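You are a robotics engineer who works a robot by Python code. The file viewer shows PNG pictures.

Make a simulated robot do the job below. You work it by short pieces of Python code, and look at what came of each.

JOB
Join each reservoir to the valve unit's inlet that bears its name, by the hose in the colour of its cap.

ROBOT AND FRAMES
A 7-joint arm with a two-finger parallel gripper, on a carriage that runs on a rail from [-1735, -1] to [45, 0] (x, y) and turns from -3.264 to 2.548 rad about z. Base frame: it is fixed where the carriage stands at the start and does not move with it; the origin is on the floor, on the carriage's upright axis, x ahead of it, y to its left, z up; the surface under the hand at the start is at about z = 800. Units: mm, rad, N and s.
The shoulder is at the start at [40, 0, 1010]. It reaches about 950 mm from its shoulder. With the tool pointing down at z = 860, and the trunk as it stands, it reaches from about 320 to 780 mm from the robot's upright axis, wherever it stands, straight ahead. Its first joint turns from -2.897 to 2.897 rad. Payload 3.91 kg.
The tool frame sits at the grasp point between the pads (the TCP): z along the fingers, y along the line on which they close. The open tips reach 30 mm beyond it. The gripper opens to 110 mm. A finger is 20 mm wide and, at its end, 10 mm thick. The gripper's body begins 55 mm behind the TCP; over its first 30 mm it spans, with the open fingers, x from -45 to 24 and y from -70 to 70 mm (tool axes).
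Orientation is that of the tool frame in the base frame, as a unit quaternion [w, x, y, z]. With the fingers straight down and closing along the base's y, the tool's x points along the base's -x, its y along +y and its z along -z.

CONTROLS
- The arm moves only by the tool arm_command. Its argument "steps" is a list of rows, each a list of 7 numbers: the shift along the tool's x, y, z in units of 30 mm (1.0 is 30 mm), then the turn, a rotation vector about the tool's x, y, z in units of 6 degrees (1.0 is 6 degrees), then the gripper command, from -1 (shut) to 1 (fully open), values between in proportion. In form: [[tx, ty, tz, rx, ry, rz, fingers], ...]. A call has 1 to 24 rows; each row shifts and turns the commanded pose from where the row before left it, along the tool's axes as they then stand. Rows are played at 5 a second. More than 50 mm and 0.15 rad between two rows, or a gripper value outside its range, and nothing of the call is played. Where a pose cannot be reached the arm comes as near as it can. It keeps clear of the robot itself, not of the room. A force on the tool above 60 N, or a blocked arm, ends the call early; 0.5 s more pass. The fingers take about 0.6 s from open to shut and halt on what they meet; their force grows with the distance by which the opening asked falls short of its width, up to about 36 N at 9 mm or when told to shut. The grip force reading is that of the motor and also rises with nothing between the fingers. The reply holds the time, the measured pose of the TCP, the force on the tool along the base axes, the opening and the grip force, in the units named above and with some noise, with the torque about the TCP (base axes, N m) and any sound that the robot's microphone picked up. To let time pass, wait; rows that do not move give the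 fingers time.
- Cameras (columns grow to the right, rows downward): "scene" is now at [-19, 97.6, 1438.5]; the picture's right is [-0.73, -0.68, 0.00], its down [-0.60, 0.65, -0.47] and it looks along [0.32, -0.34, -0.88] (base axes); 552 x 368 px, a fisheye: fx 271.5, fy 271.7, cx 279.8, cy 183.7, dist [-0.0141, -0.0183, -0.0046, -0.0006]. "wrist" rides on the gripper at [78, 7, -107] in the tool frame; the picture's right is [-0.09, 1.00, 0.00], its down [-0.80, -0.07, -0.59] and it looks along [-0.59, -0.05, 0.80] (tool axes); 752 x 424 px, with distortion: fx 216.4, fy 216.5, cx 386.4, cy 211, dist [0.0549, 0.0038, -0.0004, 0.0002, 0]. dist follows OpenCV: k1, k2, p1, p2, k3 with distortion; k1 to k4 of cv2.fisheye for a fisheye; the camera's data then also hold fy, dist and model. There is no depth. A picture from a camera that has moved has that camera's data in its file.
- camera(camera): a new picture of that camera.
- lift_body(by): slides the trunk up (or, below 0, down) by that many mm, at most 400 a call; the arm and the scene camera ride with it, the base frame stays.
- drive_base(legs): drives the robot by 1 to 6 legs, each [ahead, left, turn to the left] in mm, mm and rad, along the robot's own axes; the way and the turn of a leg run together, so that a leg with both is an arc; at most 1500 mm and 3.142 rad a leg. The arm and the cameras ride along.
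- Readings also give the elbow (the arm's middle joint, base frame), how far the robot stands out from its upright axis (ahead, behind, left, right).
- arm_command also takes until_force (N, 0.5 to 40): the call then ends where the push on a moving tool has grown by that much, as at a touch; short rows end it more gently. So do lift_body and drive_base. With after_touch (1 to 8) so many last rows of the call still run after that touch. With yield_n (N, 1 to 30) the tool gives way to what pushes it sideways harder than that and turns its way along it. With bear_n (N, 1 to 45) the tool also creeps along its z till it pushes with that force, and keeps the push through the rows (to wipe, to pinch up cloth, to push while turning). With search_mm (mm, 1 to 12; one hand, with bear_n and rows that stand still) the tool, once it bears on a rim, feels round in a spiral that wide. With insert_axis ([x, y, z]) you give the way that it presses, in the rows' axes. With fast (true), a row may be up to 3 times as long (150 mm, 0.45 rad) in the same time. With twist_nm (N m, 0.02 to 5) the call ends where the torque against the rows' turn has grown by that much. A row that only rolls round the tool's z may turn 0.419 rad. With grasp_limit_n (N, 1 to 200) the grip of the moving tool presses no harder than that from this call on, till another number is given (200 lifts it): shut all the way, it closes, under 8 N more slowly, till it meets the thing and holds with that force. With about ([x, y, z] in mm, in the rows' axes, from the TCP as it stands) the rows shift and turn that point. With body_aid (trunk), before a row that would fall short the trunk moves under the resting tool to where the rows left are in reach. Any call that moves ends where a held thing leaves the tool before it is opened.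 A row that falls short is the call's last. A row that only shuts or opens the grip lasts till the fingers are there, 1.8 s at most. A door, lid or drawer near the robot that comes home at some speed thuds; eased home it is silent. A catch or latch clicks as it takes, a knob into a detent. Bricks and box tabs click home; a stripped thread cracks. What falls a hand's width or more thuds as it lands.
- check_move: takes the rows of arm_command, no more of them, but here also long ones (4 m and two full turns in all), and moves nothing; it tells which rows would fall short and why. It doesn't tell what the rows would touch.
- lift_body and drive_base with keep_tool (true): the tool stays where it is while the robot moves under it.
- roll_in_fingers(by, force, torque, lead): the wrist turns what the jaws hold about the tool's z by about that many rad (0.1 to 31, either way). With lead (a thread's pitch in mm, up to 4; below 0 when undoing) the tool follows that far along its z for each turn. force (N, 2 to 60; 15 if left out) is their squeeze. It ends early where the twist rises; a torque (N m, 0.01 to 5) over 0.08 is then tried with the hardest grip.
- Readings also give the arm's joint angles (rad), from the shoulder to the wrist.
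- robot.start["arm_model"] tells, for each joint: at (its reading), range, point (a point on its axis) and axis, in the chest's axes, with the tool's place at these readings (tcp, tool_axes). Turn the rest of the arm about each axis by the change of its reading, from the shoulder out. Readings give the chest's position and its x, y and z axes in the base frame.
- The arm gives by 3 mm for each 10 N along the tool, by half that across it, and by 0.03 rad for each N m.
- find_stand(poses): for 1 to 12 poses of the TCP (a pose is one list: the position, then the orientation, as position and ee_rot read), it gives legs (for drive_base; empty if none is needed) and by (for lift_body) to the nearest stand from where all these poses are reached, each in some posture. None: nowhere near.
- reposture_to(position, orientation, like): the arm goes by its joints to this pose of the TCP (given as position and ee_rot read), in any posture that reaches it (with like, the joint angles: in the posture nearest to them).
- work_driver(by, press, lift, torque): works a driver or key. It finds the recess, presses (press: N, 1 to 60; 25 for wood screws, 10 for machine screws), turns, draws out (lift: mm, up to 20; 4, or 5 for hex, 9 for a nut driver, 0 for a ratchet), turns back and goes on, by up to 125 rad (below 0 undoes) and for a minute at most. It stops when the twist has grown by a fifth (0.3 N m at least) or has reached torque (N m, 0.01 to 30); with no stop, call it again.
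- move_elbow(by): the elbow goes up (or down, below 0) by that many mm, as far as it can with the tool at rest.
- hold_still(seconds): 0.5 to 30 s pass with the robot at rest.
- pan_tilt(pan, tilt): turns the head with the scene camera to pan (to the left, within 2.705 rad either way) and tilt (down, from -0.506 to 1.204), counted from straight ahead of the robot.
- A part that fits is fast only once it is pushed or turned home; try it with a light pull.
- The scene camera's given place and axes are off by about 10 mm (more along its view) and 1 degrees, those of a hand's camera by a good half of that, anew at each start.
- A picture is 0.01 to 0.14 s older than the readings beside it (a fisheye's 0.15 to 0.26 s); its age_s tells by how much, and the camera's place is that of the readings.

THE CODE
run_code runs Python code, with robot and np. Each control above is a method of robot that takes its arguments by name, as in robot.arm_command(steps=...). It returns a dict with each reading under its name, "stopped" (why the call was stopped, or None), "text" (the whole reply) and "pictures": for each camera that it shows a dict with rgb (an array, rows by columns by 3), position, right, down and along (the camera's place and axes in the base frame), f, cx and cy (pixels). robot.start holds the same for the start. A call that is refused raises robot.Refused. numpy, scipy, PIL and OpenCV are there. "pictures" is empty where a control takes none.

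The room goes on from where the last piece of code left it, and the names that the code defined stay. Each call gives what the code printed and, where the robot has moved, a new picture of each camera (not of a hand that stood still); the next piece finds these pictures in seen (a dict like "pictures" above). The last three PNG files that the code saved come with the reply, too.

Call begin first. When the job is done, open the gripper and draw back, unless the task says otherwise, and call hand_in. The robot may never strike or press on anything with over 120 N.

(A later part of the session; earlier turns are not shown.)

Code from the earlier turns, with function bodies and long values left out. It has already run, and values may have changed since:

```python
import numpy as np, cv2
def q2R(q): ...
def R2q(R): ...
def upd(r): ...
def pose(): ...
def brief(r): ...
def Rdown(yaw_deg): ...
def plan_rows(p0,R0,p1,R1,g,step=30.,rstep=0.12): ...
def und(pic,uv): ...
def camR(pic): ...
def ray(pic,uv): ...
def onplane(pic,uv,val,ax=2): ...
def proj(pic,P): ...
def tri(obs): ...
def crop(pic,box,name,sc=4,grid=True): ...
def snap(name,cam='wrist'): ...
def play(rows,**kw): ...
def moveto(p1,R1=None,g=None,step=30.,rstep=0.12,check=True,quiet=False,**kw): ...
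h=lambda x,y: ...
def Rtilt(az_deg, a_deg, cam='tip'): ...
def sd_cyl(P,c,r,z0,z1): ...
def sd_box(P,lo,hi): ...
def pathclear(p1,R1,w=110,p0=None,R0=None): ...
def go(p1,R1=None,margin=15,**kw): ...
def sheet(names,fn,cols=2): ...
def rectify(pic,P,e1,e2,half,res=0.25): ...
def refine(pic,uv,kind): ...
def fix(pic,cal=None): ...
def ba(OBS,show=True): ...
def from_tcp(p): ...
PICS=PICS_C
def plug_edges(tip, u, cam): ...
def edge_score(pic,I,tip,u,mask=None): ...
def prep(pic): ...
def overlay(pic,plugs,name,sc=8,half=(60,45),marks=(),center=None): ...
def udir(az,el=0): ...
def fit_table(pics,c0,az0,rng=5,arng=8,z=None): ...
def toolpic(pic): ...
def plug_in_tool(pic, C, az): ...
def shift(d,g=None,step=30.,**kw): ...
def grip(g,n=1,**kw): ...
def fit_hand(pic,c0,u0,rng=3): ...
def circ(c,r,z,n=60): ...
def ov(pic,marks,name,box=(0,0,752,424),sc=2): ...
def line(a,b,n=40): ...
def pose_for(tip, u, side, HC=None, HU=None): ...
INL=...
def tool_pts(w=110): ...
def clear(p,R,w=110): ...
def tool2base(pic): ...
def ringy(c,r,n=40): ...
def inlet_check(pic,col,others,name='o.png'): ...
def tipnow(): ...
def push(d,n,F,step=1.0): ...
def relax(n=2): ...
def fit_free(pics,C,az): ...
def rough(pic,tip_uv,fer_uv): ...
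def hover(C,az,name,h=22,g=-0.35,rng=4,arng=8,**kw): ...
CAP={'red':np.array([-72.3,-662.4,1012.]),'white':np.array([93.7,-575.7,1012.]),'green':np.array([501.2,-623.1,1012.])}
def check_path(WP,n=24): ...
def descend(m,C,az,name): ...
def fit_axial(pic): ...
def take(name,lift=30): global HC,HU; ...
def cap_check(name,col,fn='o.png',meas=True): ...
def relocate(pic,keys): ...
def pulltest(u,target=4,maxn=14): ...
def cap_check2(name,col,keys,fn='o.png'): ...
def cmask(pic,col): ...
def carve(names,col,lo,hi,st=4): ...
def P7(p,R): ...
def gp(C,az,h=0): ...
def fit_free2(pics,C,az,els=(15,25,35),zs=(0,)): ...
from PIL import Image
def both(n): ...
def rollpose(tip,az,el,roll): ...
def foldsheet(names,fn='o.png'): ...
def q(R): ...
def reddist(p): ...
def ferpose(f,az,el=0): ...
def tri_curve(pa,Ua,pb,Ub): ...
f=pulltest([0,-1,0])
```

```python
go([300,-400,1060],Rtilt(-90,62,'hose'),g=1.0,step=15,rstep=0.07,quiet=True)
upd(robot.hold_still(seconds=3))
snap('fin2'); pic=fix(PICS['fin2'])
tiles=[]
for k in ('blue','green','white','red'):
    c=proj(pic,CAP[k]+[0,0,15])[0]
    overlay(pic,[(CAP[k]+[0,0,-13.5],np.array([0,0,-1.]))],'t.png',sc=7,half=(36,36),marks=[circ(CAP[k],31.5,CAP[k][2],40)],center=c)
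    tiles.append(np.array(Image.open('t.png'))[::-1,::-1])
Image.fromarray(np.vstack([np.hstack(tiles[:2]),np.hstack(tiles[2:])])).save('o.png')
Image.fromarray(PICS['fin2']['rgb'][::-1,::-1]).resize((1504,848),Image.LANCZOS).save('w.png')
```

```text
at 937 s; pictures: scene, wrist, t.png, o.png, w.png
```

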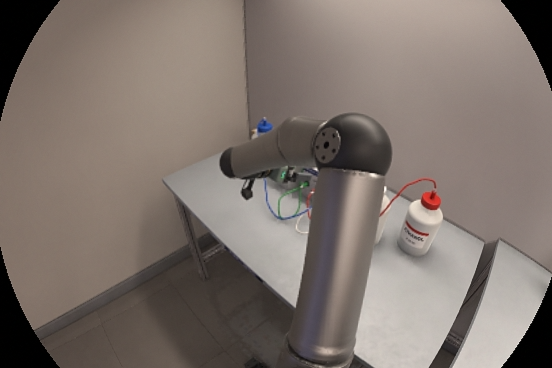

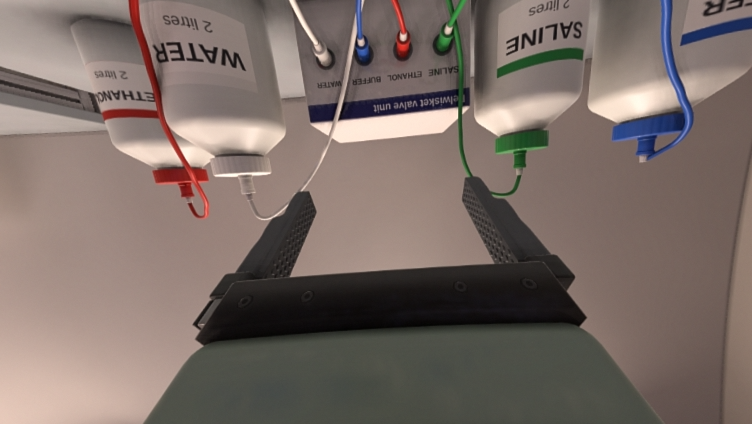

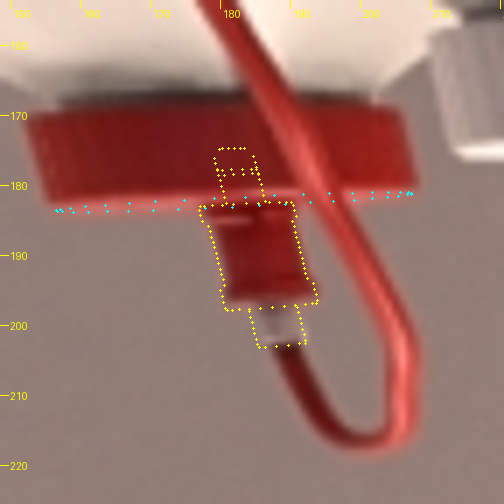

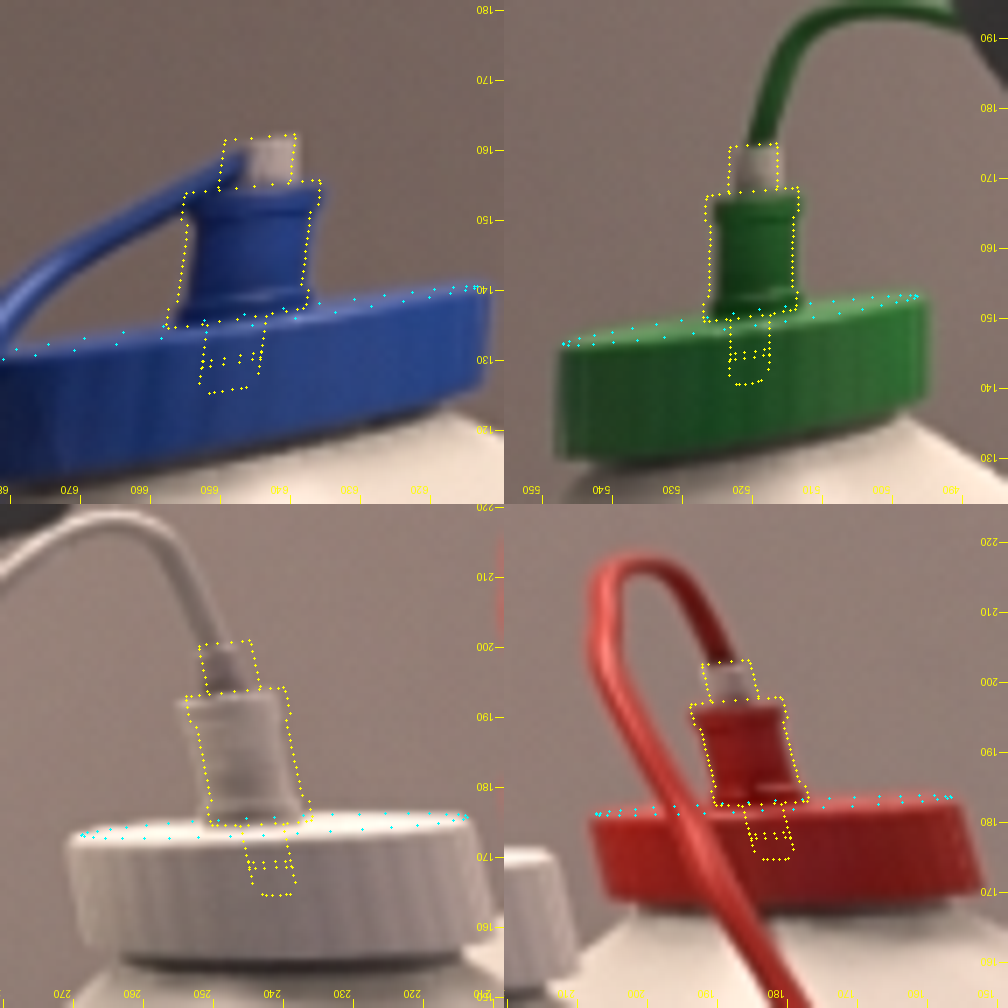

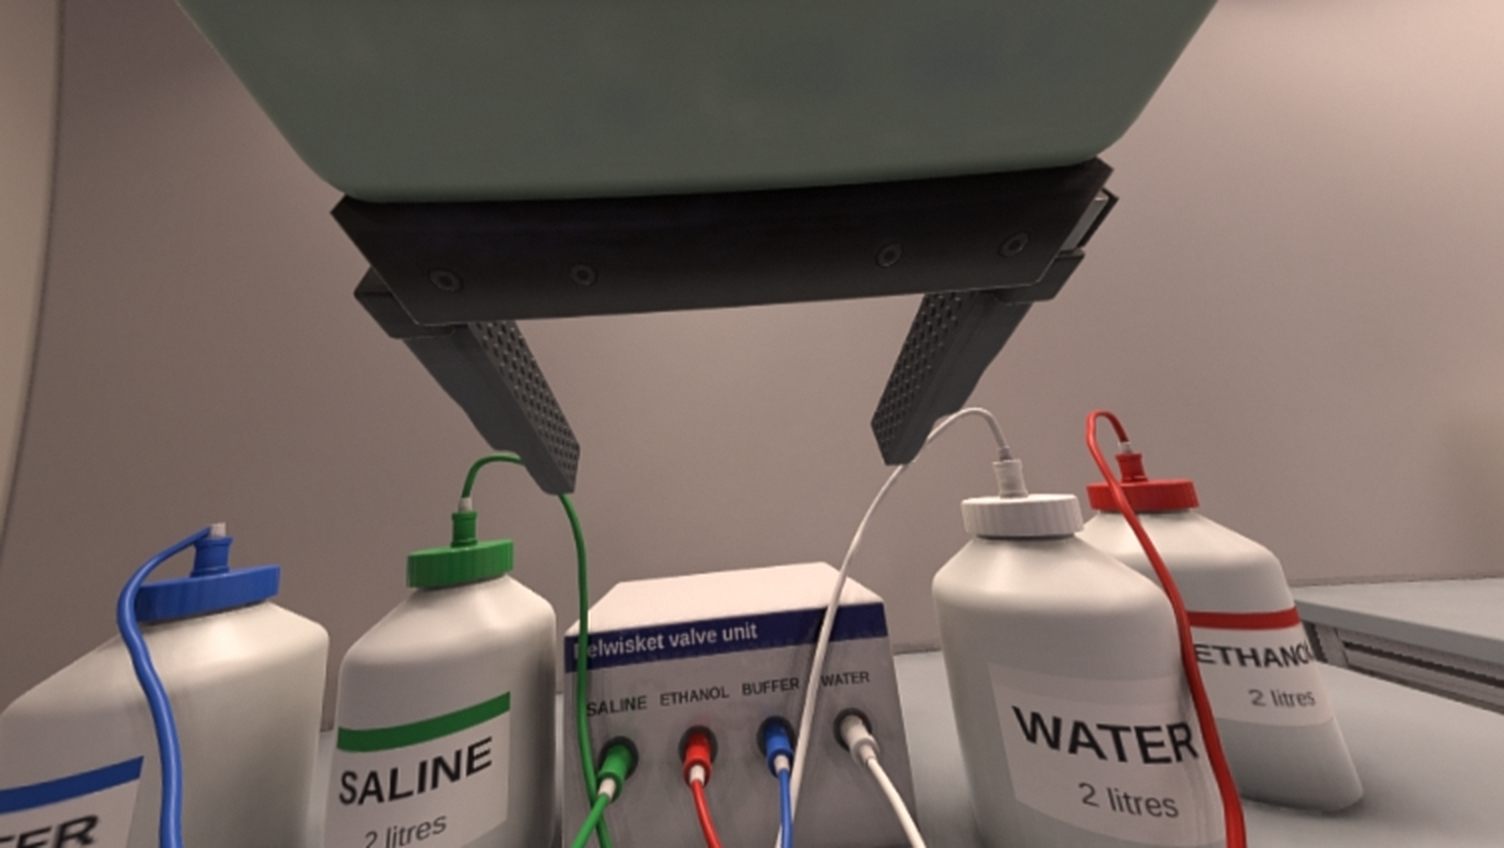

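```python
pic=fix(PICS['w_wi7'])
overlay(pic,[(INL[k]+[0,-13.5,0],np.array([0,-1.,0])) for k in INL],'o.png',sc=7,half=(100,40),center=proj(pic,(INL['blue']+INL['red'])/2+[8,15,0])[0])
go([300,-300,1100],Rtilt(-70,10,'hose'),g=1.0,step=20,rstep=0.08,quiet=True)
r=go([300,-60,1120],Rtilt(-10,0,'hose'),g=1.0,step=20,rstep=0.08)
r=upd(robot.move_elbow(by=100))
r=upd(robot.pan_tilt(pan=-0.95,tilt=0.6))
r=upd(robot.hold_still(seconds=3)); print(r['text'])
snap('s_fin',cam='scene'); Image.fromarray(PICS['s_fin']['rgb']).resize((1380,920),Image.LANCZOS).save('s.png')
```

```text
clearance (249.9, 'white', 'finger', np.float64(0.0))
t 943.6 pos [300.0, -60.4, 1118.7] q [-0.002, 0.088, 0.996, -0.002] F [0.6, -0.2, 0.5] T [-0.03, 0.02, 0.01] w 110.1 gf 0.0 stop None
  j [-1.862, -0.661, -1.44, 1.731, -0.656, 1.527, 0.667] elbow [-26.6, -207.5, 1312.0]
   joints allow a turn about the tool's z of : [2.793, -4.014]
  err [ 0.  -0.4 -1.3] [-0.21  0.25 -0.1 ]
clock: 949.2
position: [300.2, -60.4, 1118.4]
ee_rot: [-0.002, 0.089, 0.996, -0.001]
wrist_force: [0.4, 0.5, 0.1]
mean force: [-0.06, 0.06, 0.07]
ft_torque: [-0.04, 0.0, 0.0]
grip_width: 110.1
grasp_force: 0.1
joint angles: [-2.035, -0.208, -2.025, 1.731, -0.194, 1.326, 0.225]
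elbow: [-54.6, -67.7, 1377.1]
trunk travel left (down, up): [-453.0, 137.0]
robot x, y, heading: [-171.9, -0.1, -0.007]
stands out: [517.0, 1776.0, 220.0, 209.0]
chest position: [-167.9, 0.2, 1006.9]
chest axes: [[1.0, -0.0028, 0.0], [0.0028, 1.0, 0.0], [0.0, 0.0, 1.0]]
head pan, tilt: [-0.948, 0.602]
at 949 s; pictures: scene, wrist, o.png, s.png
```

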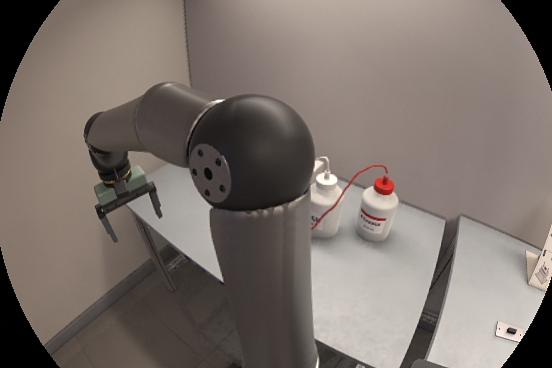

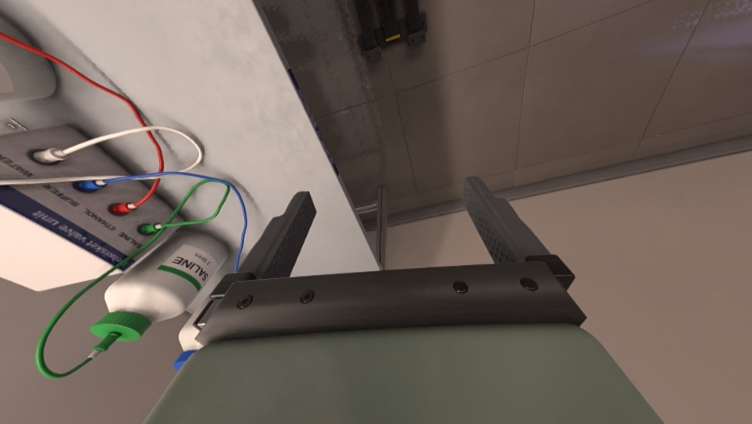

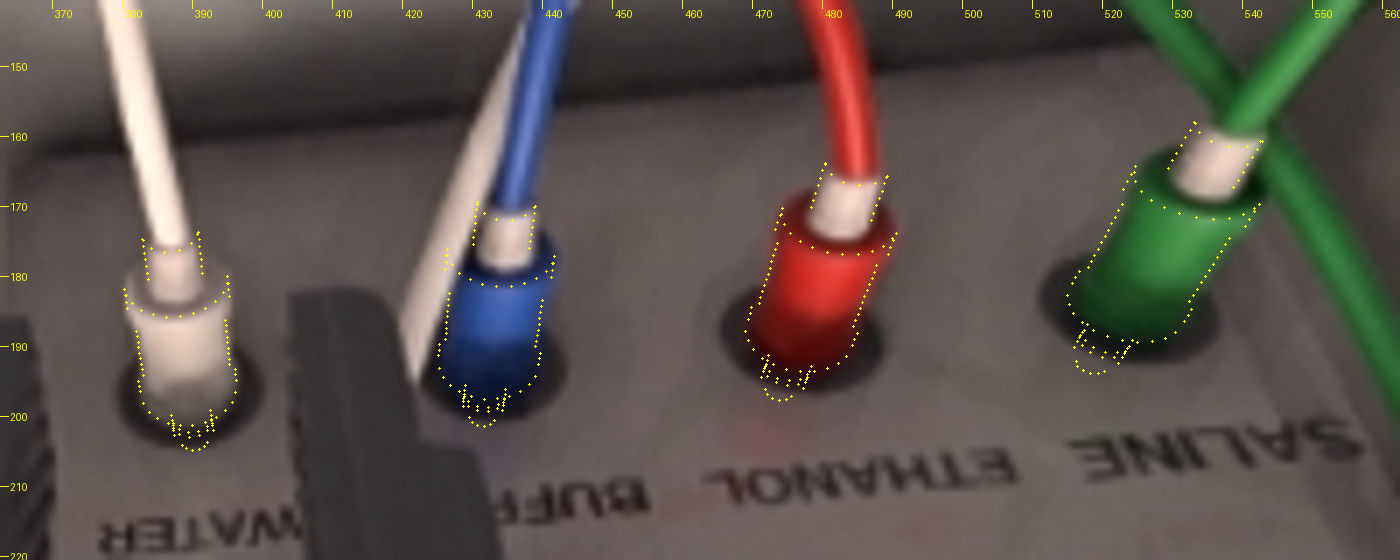

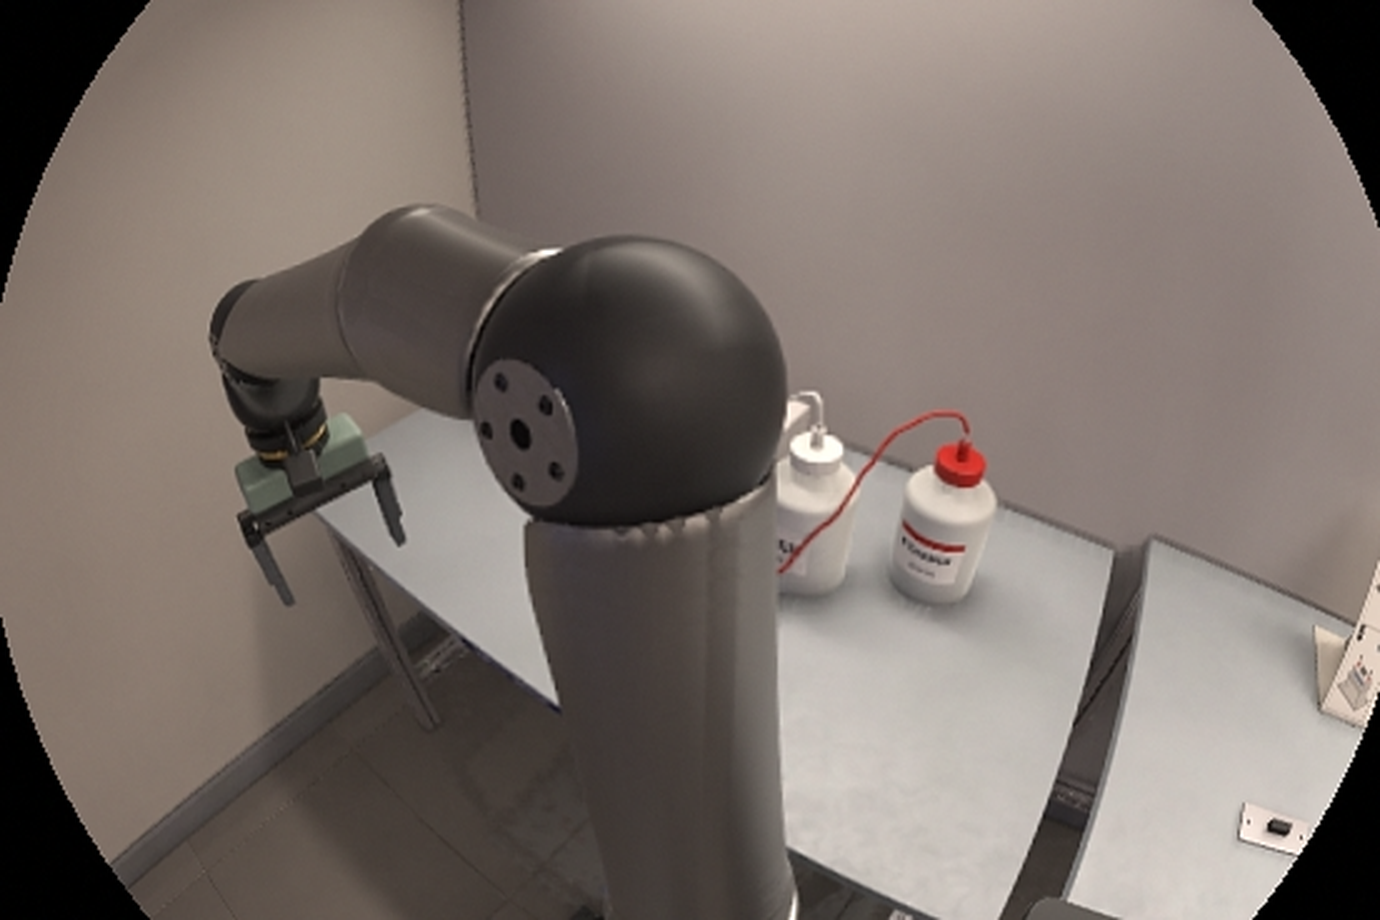

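Request:
hand_in()

```text
Handed in.
```

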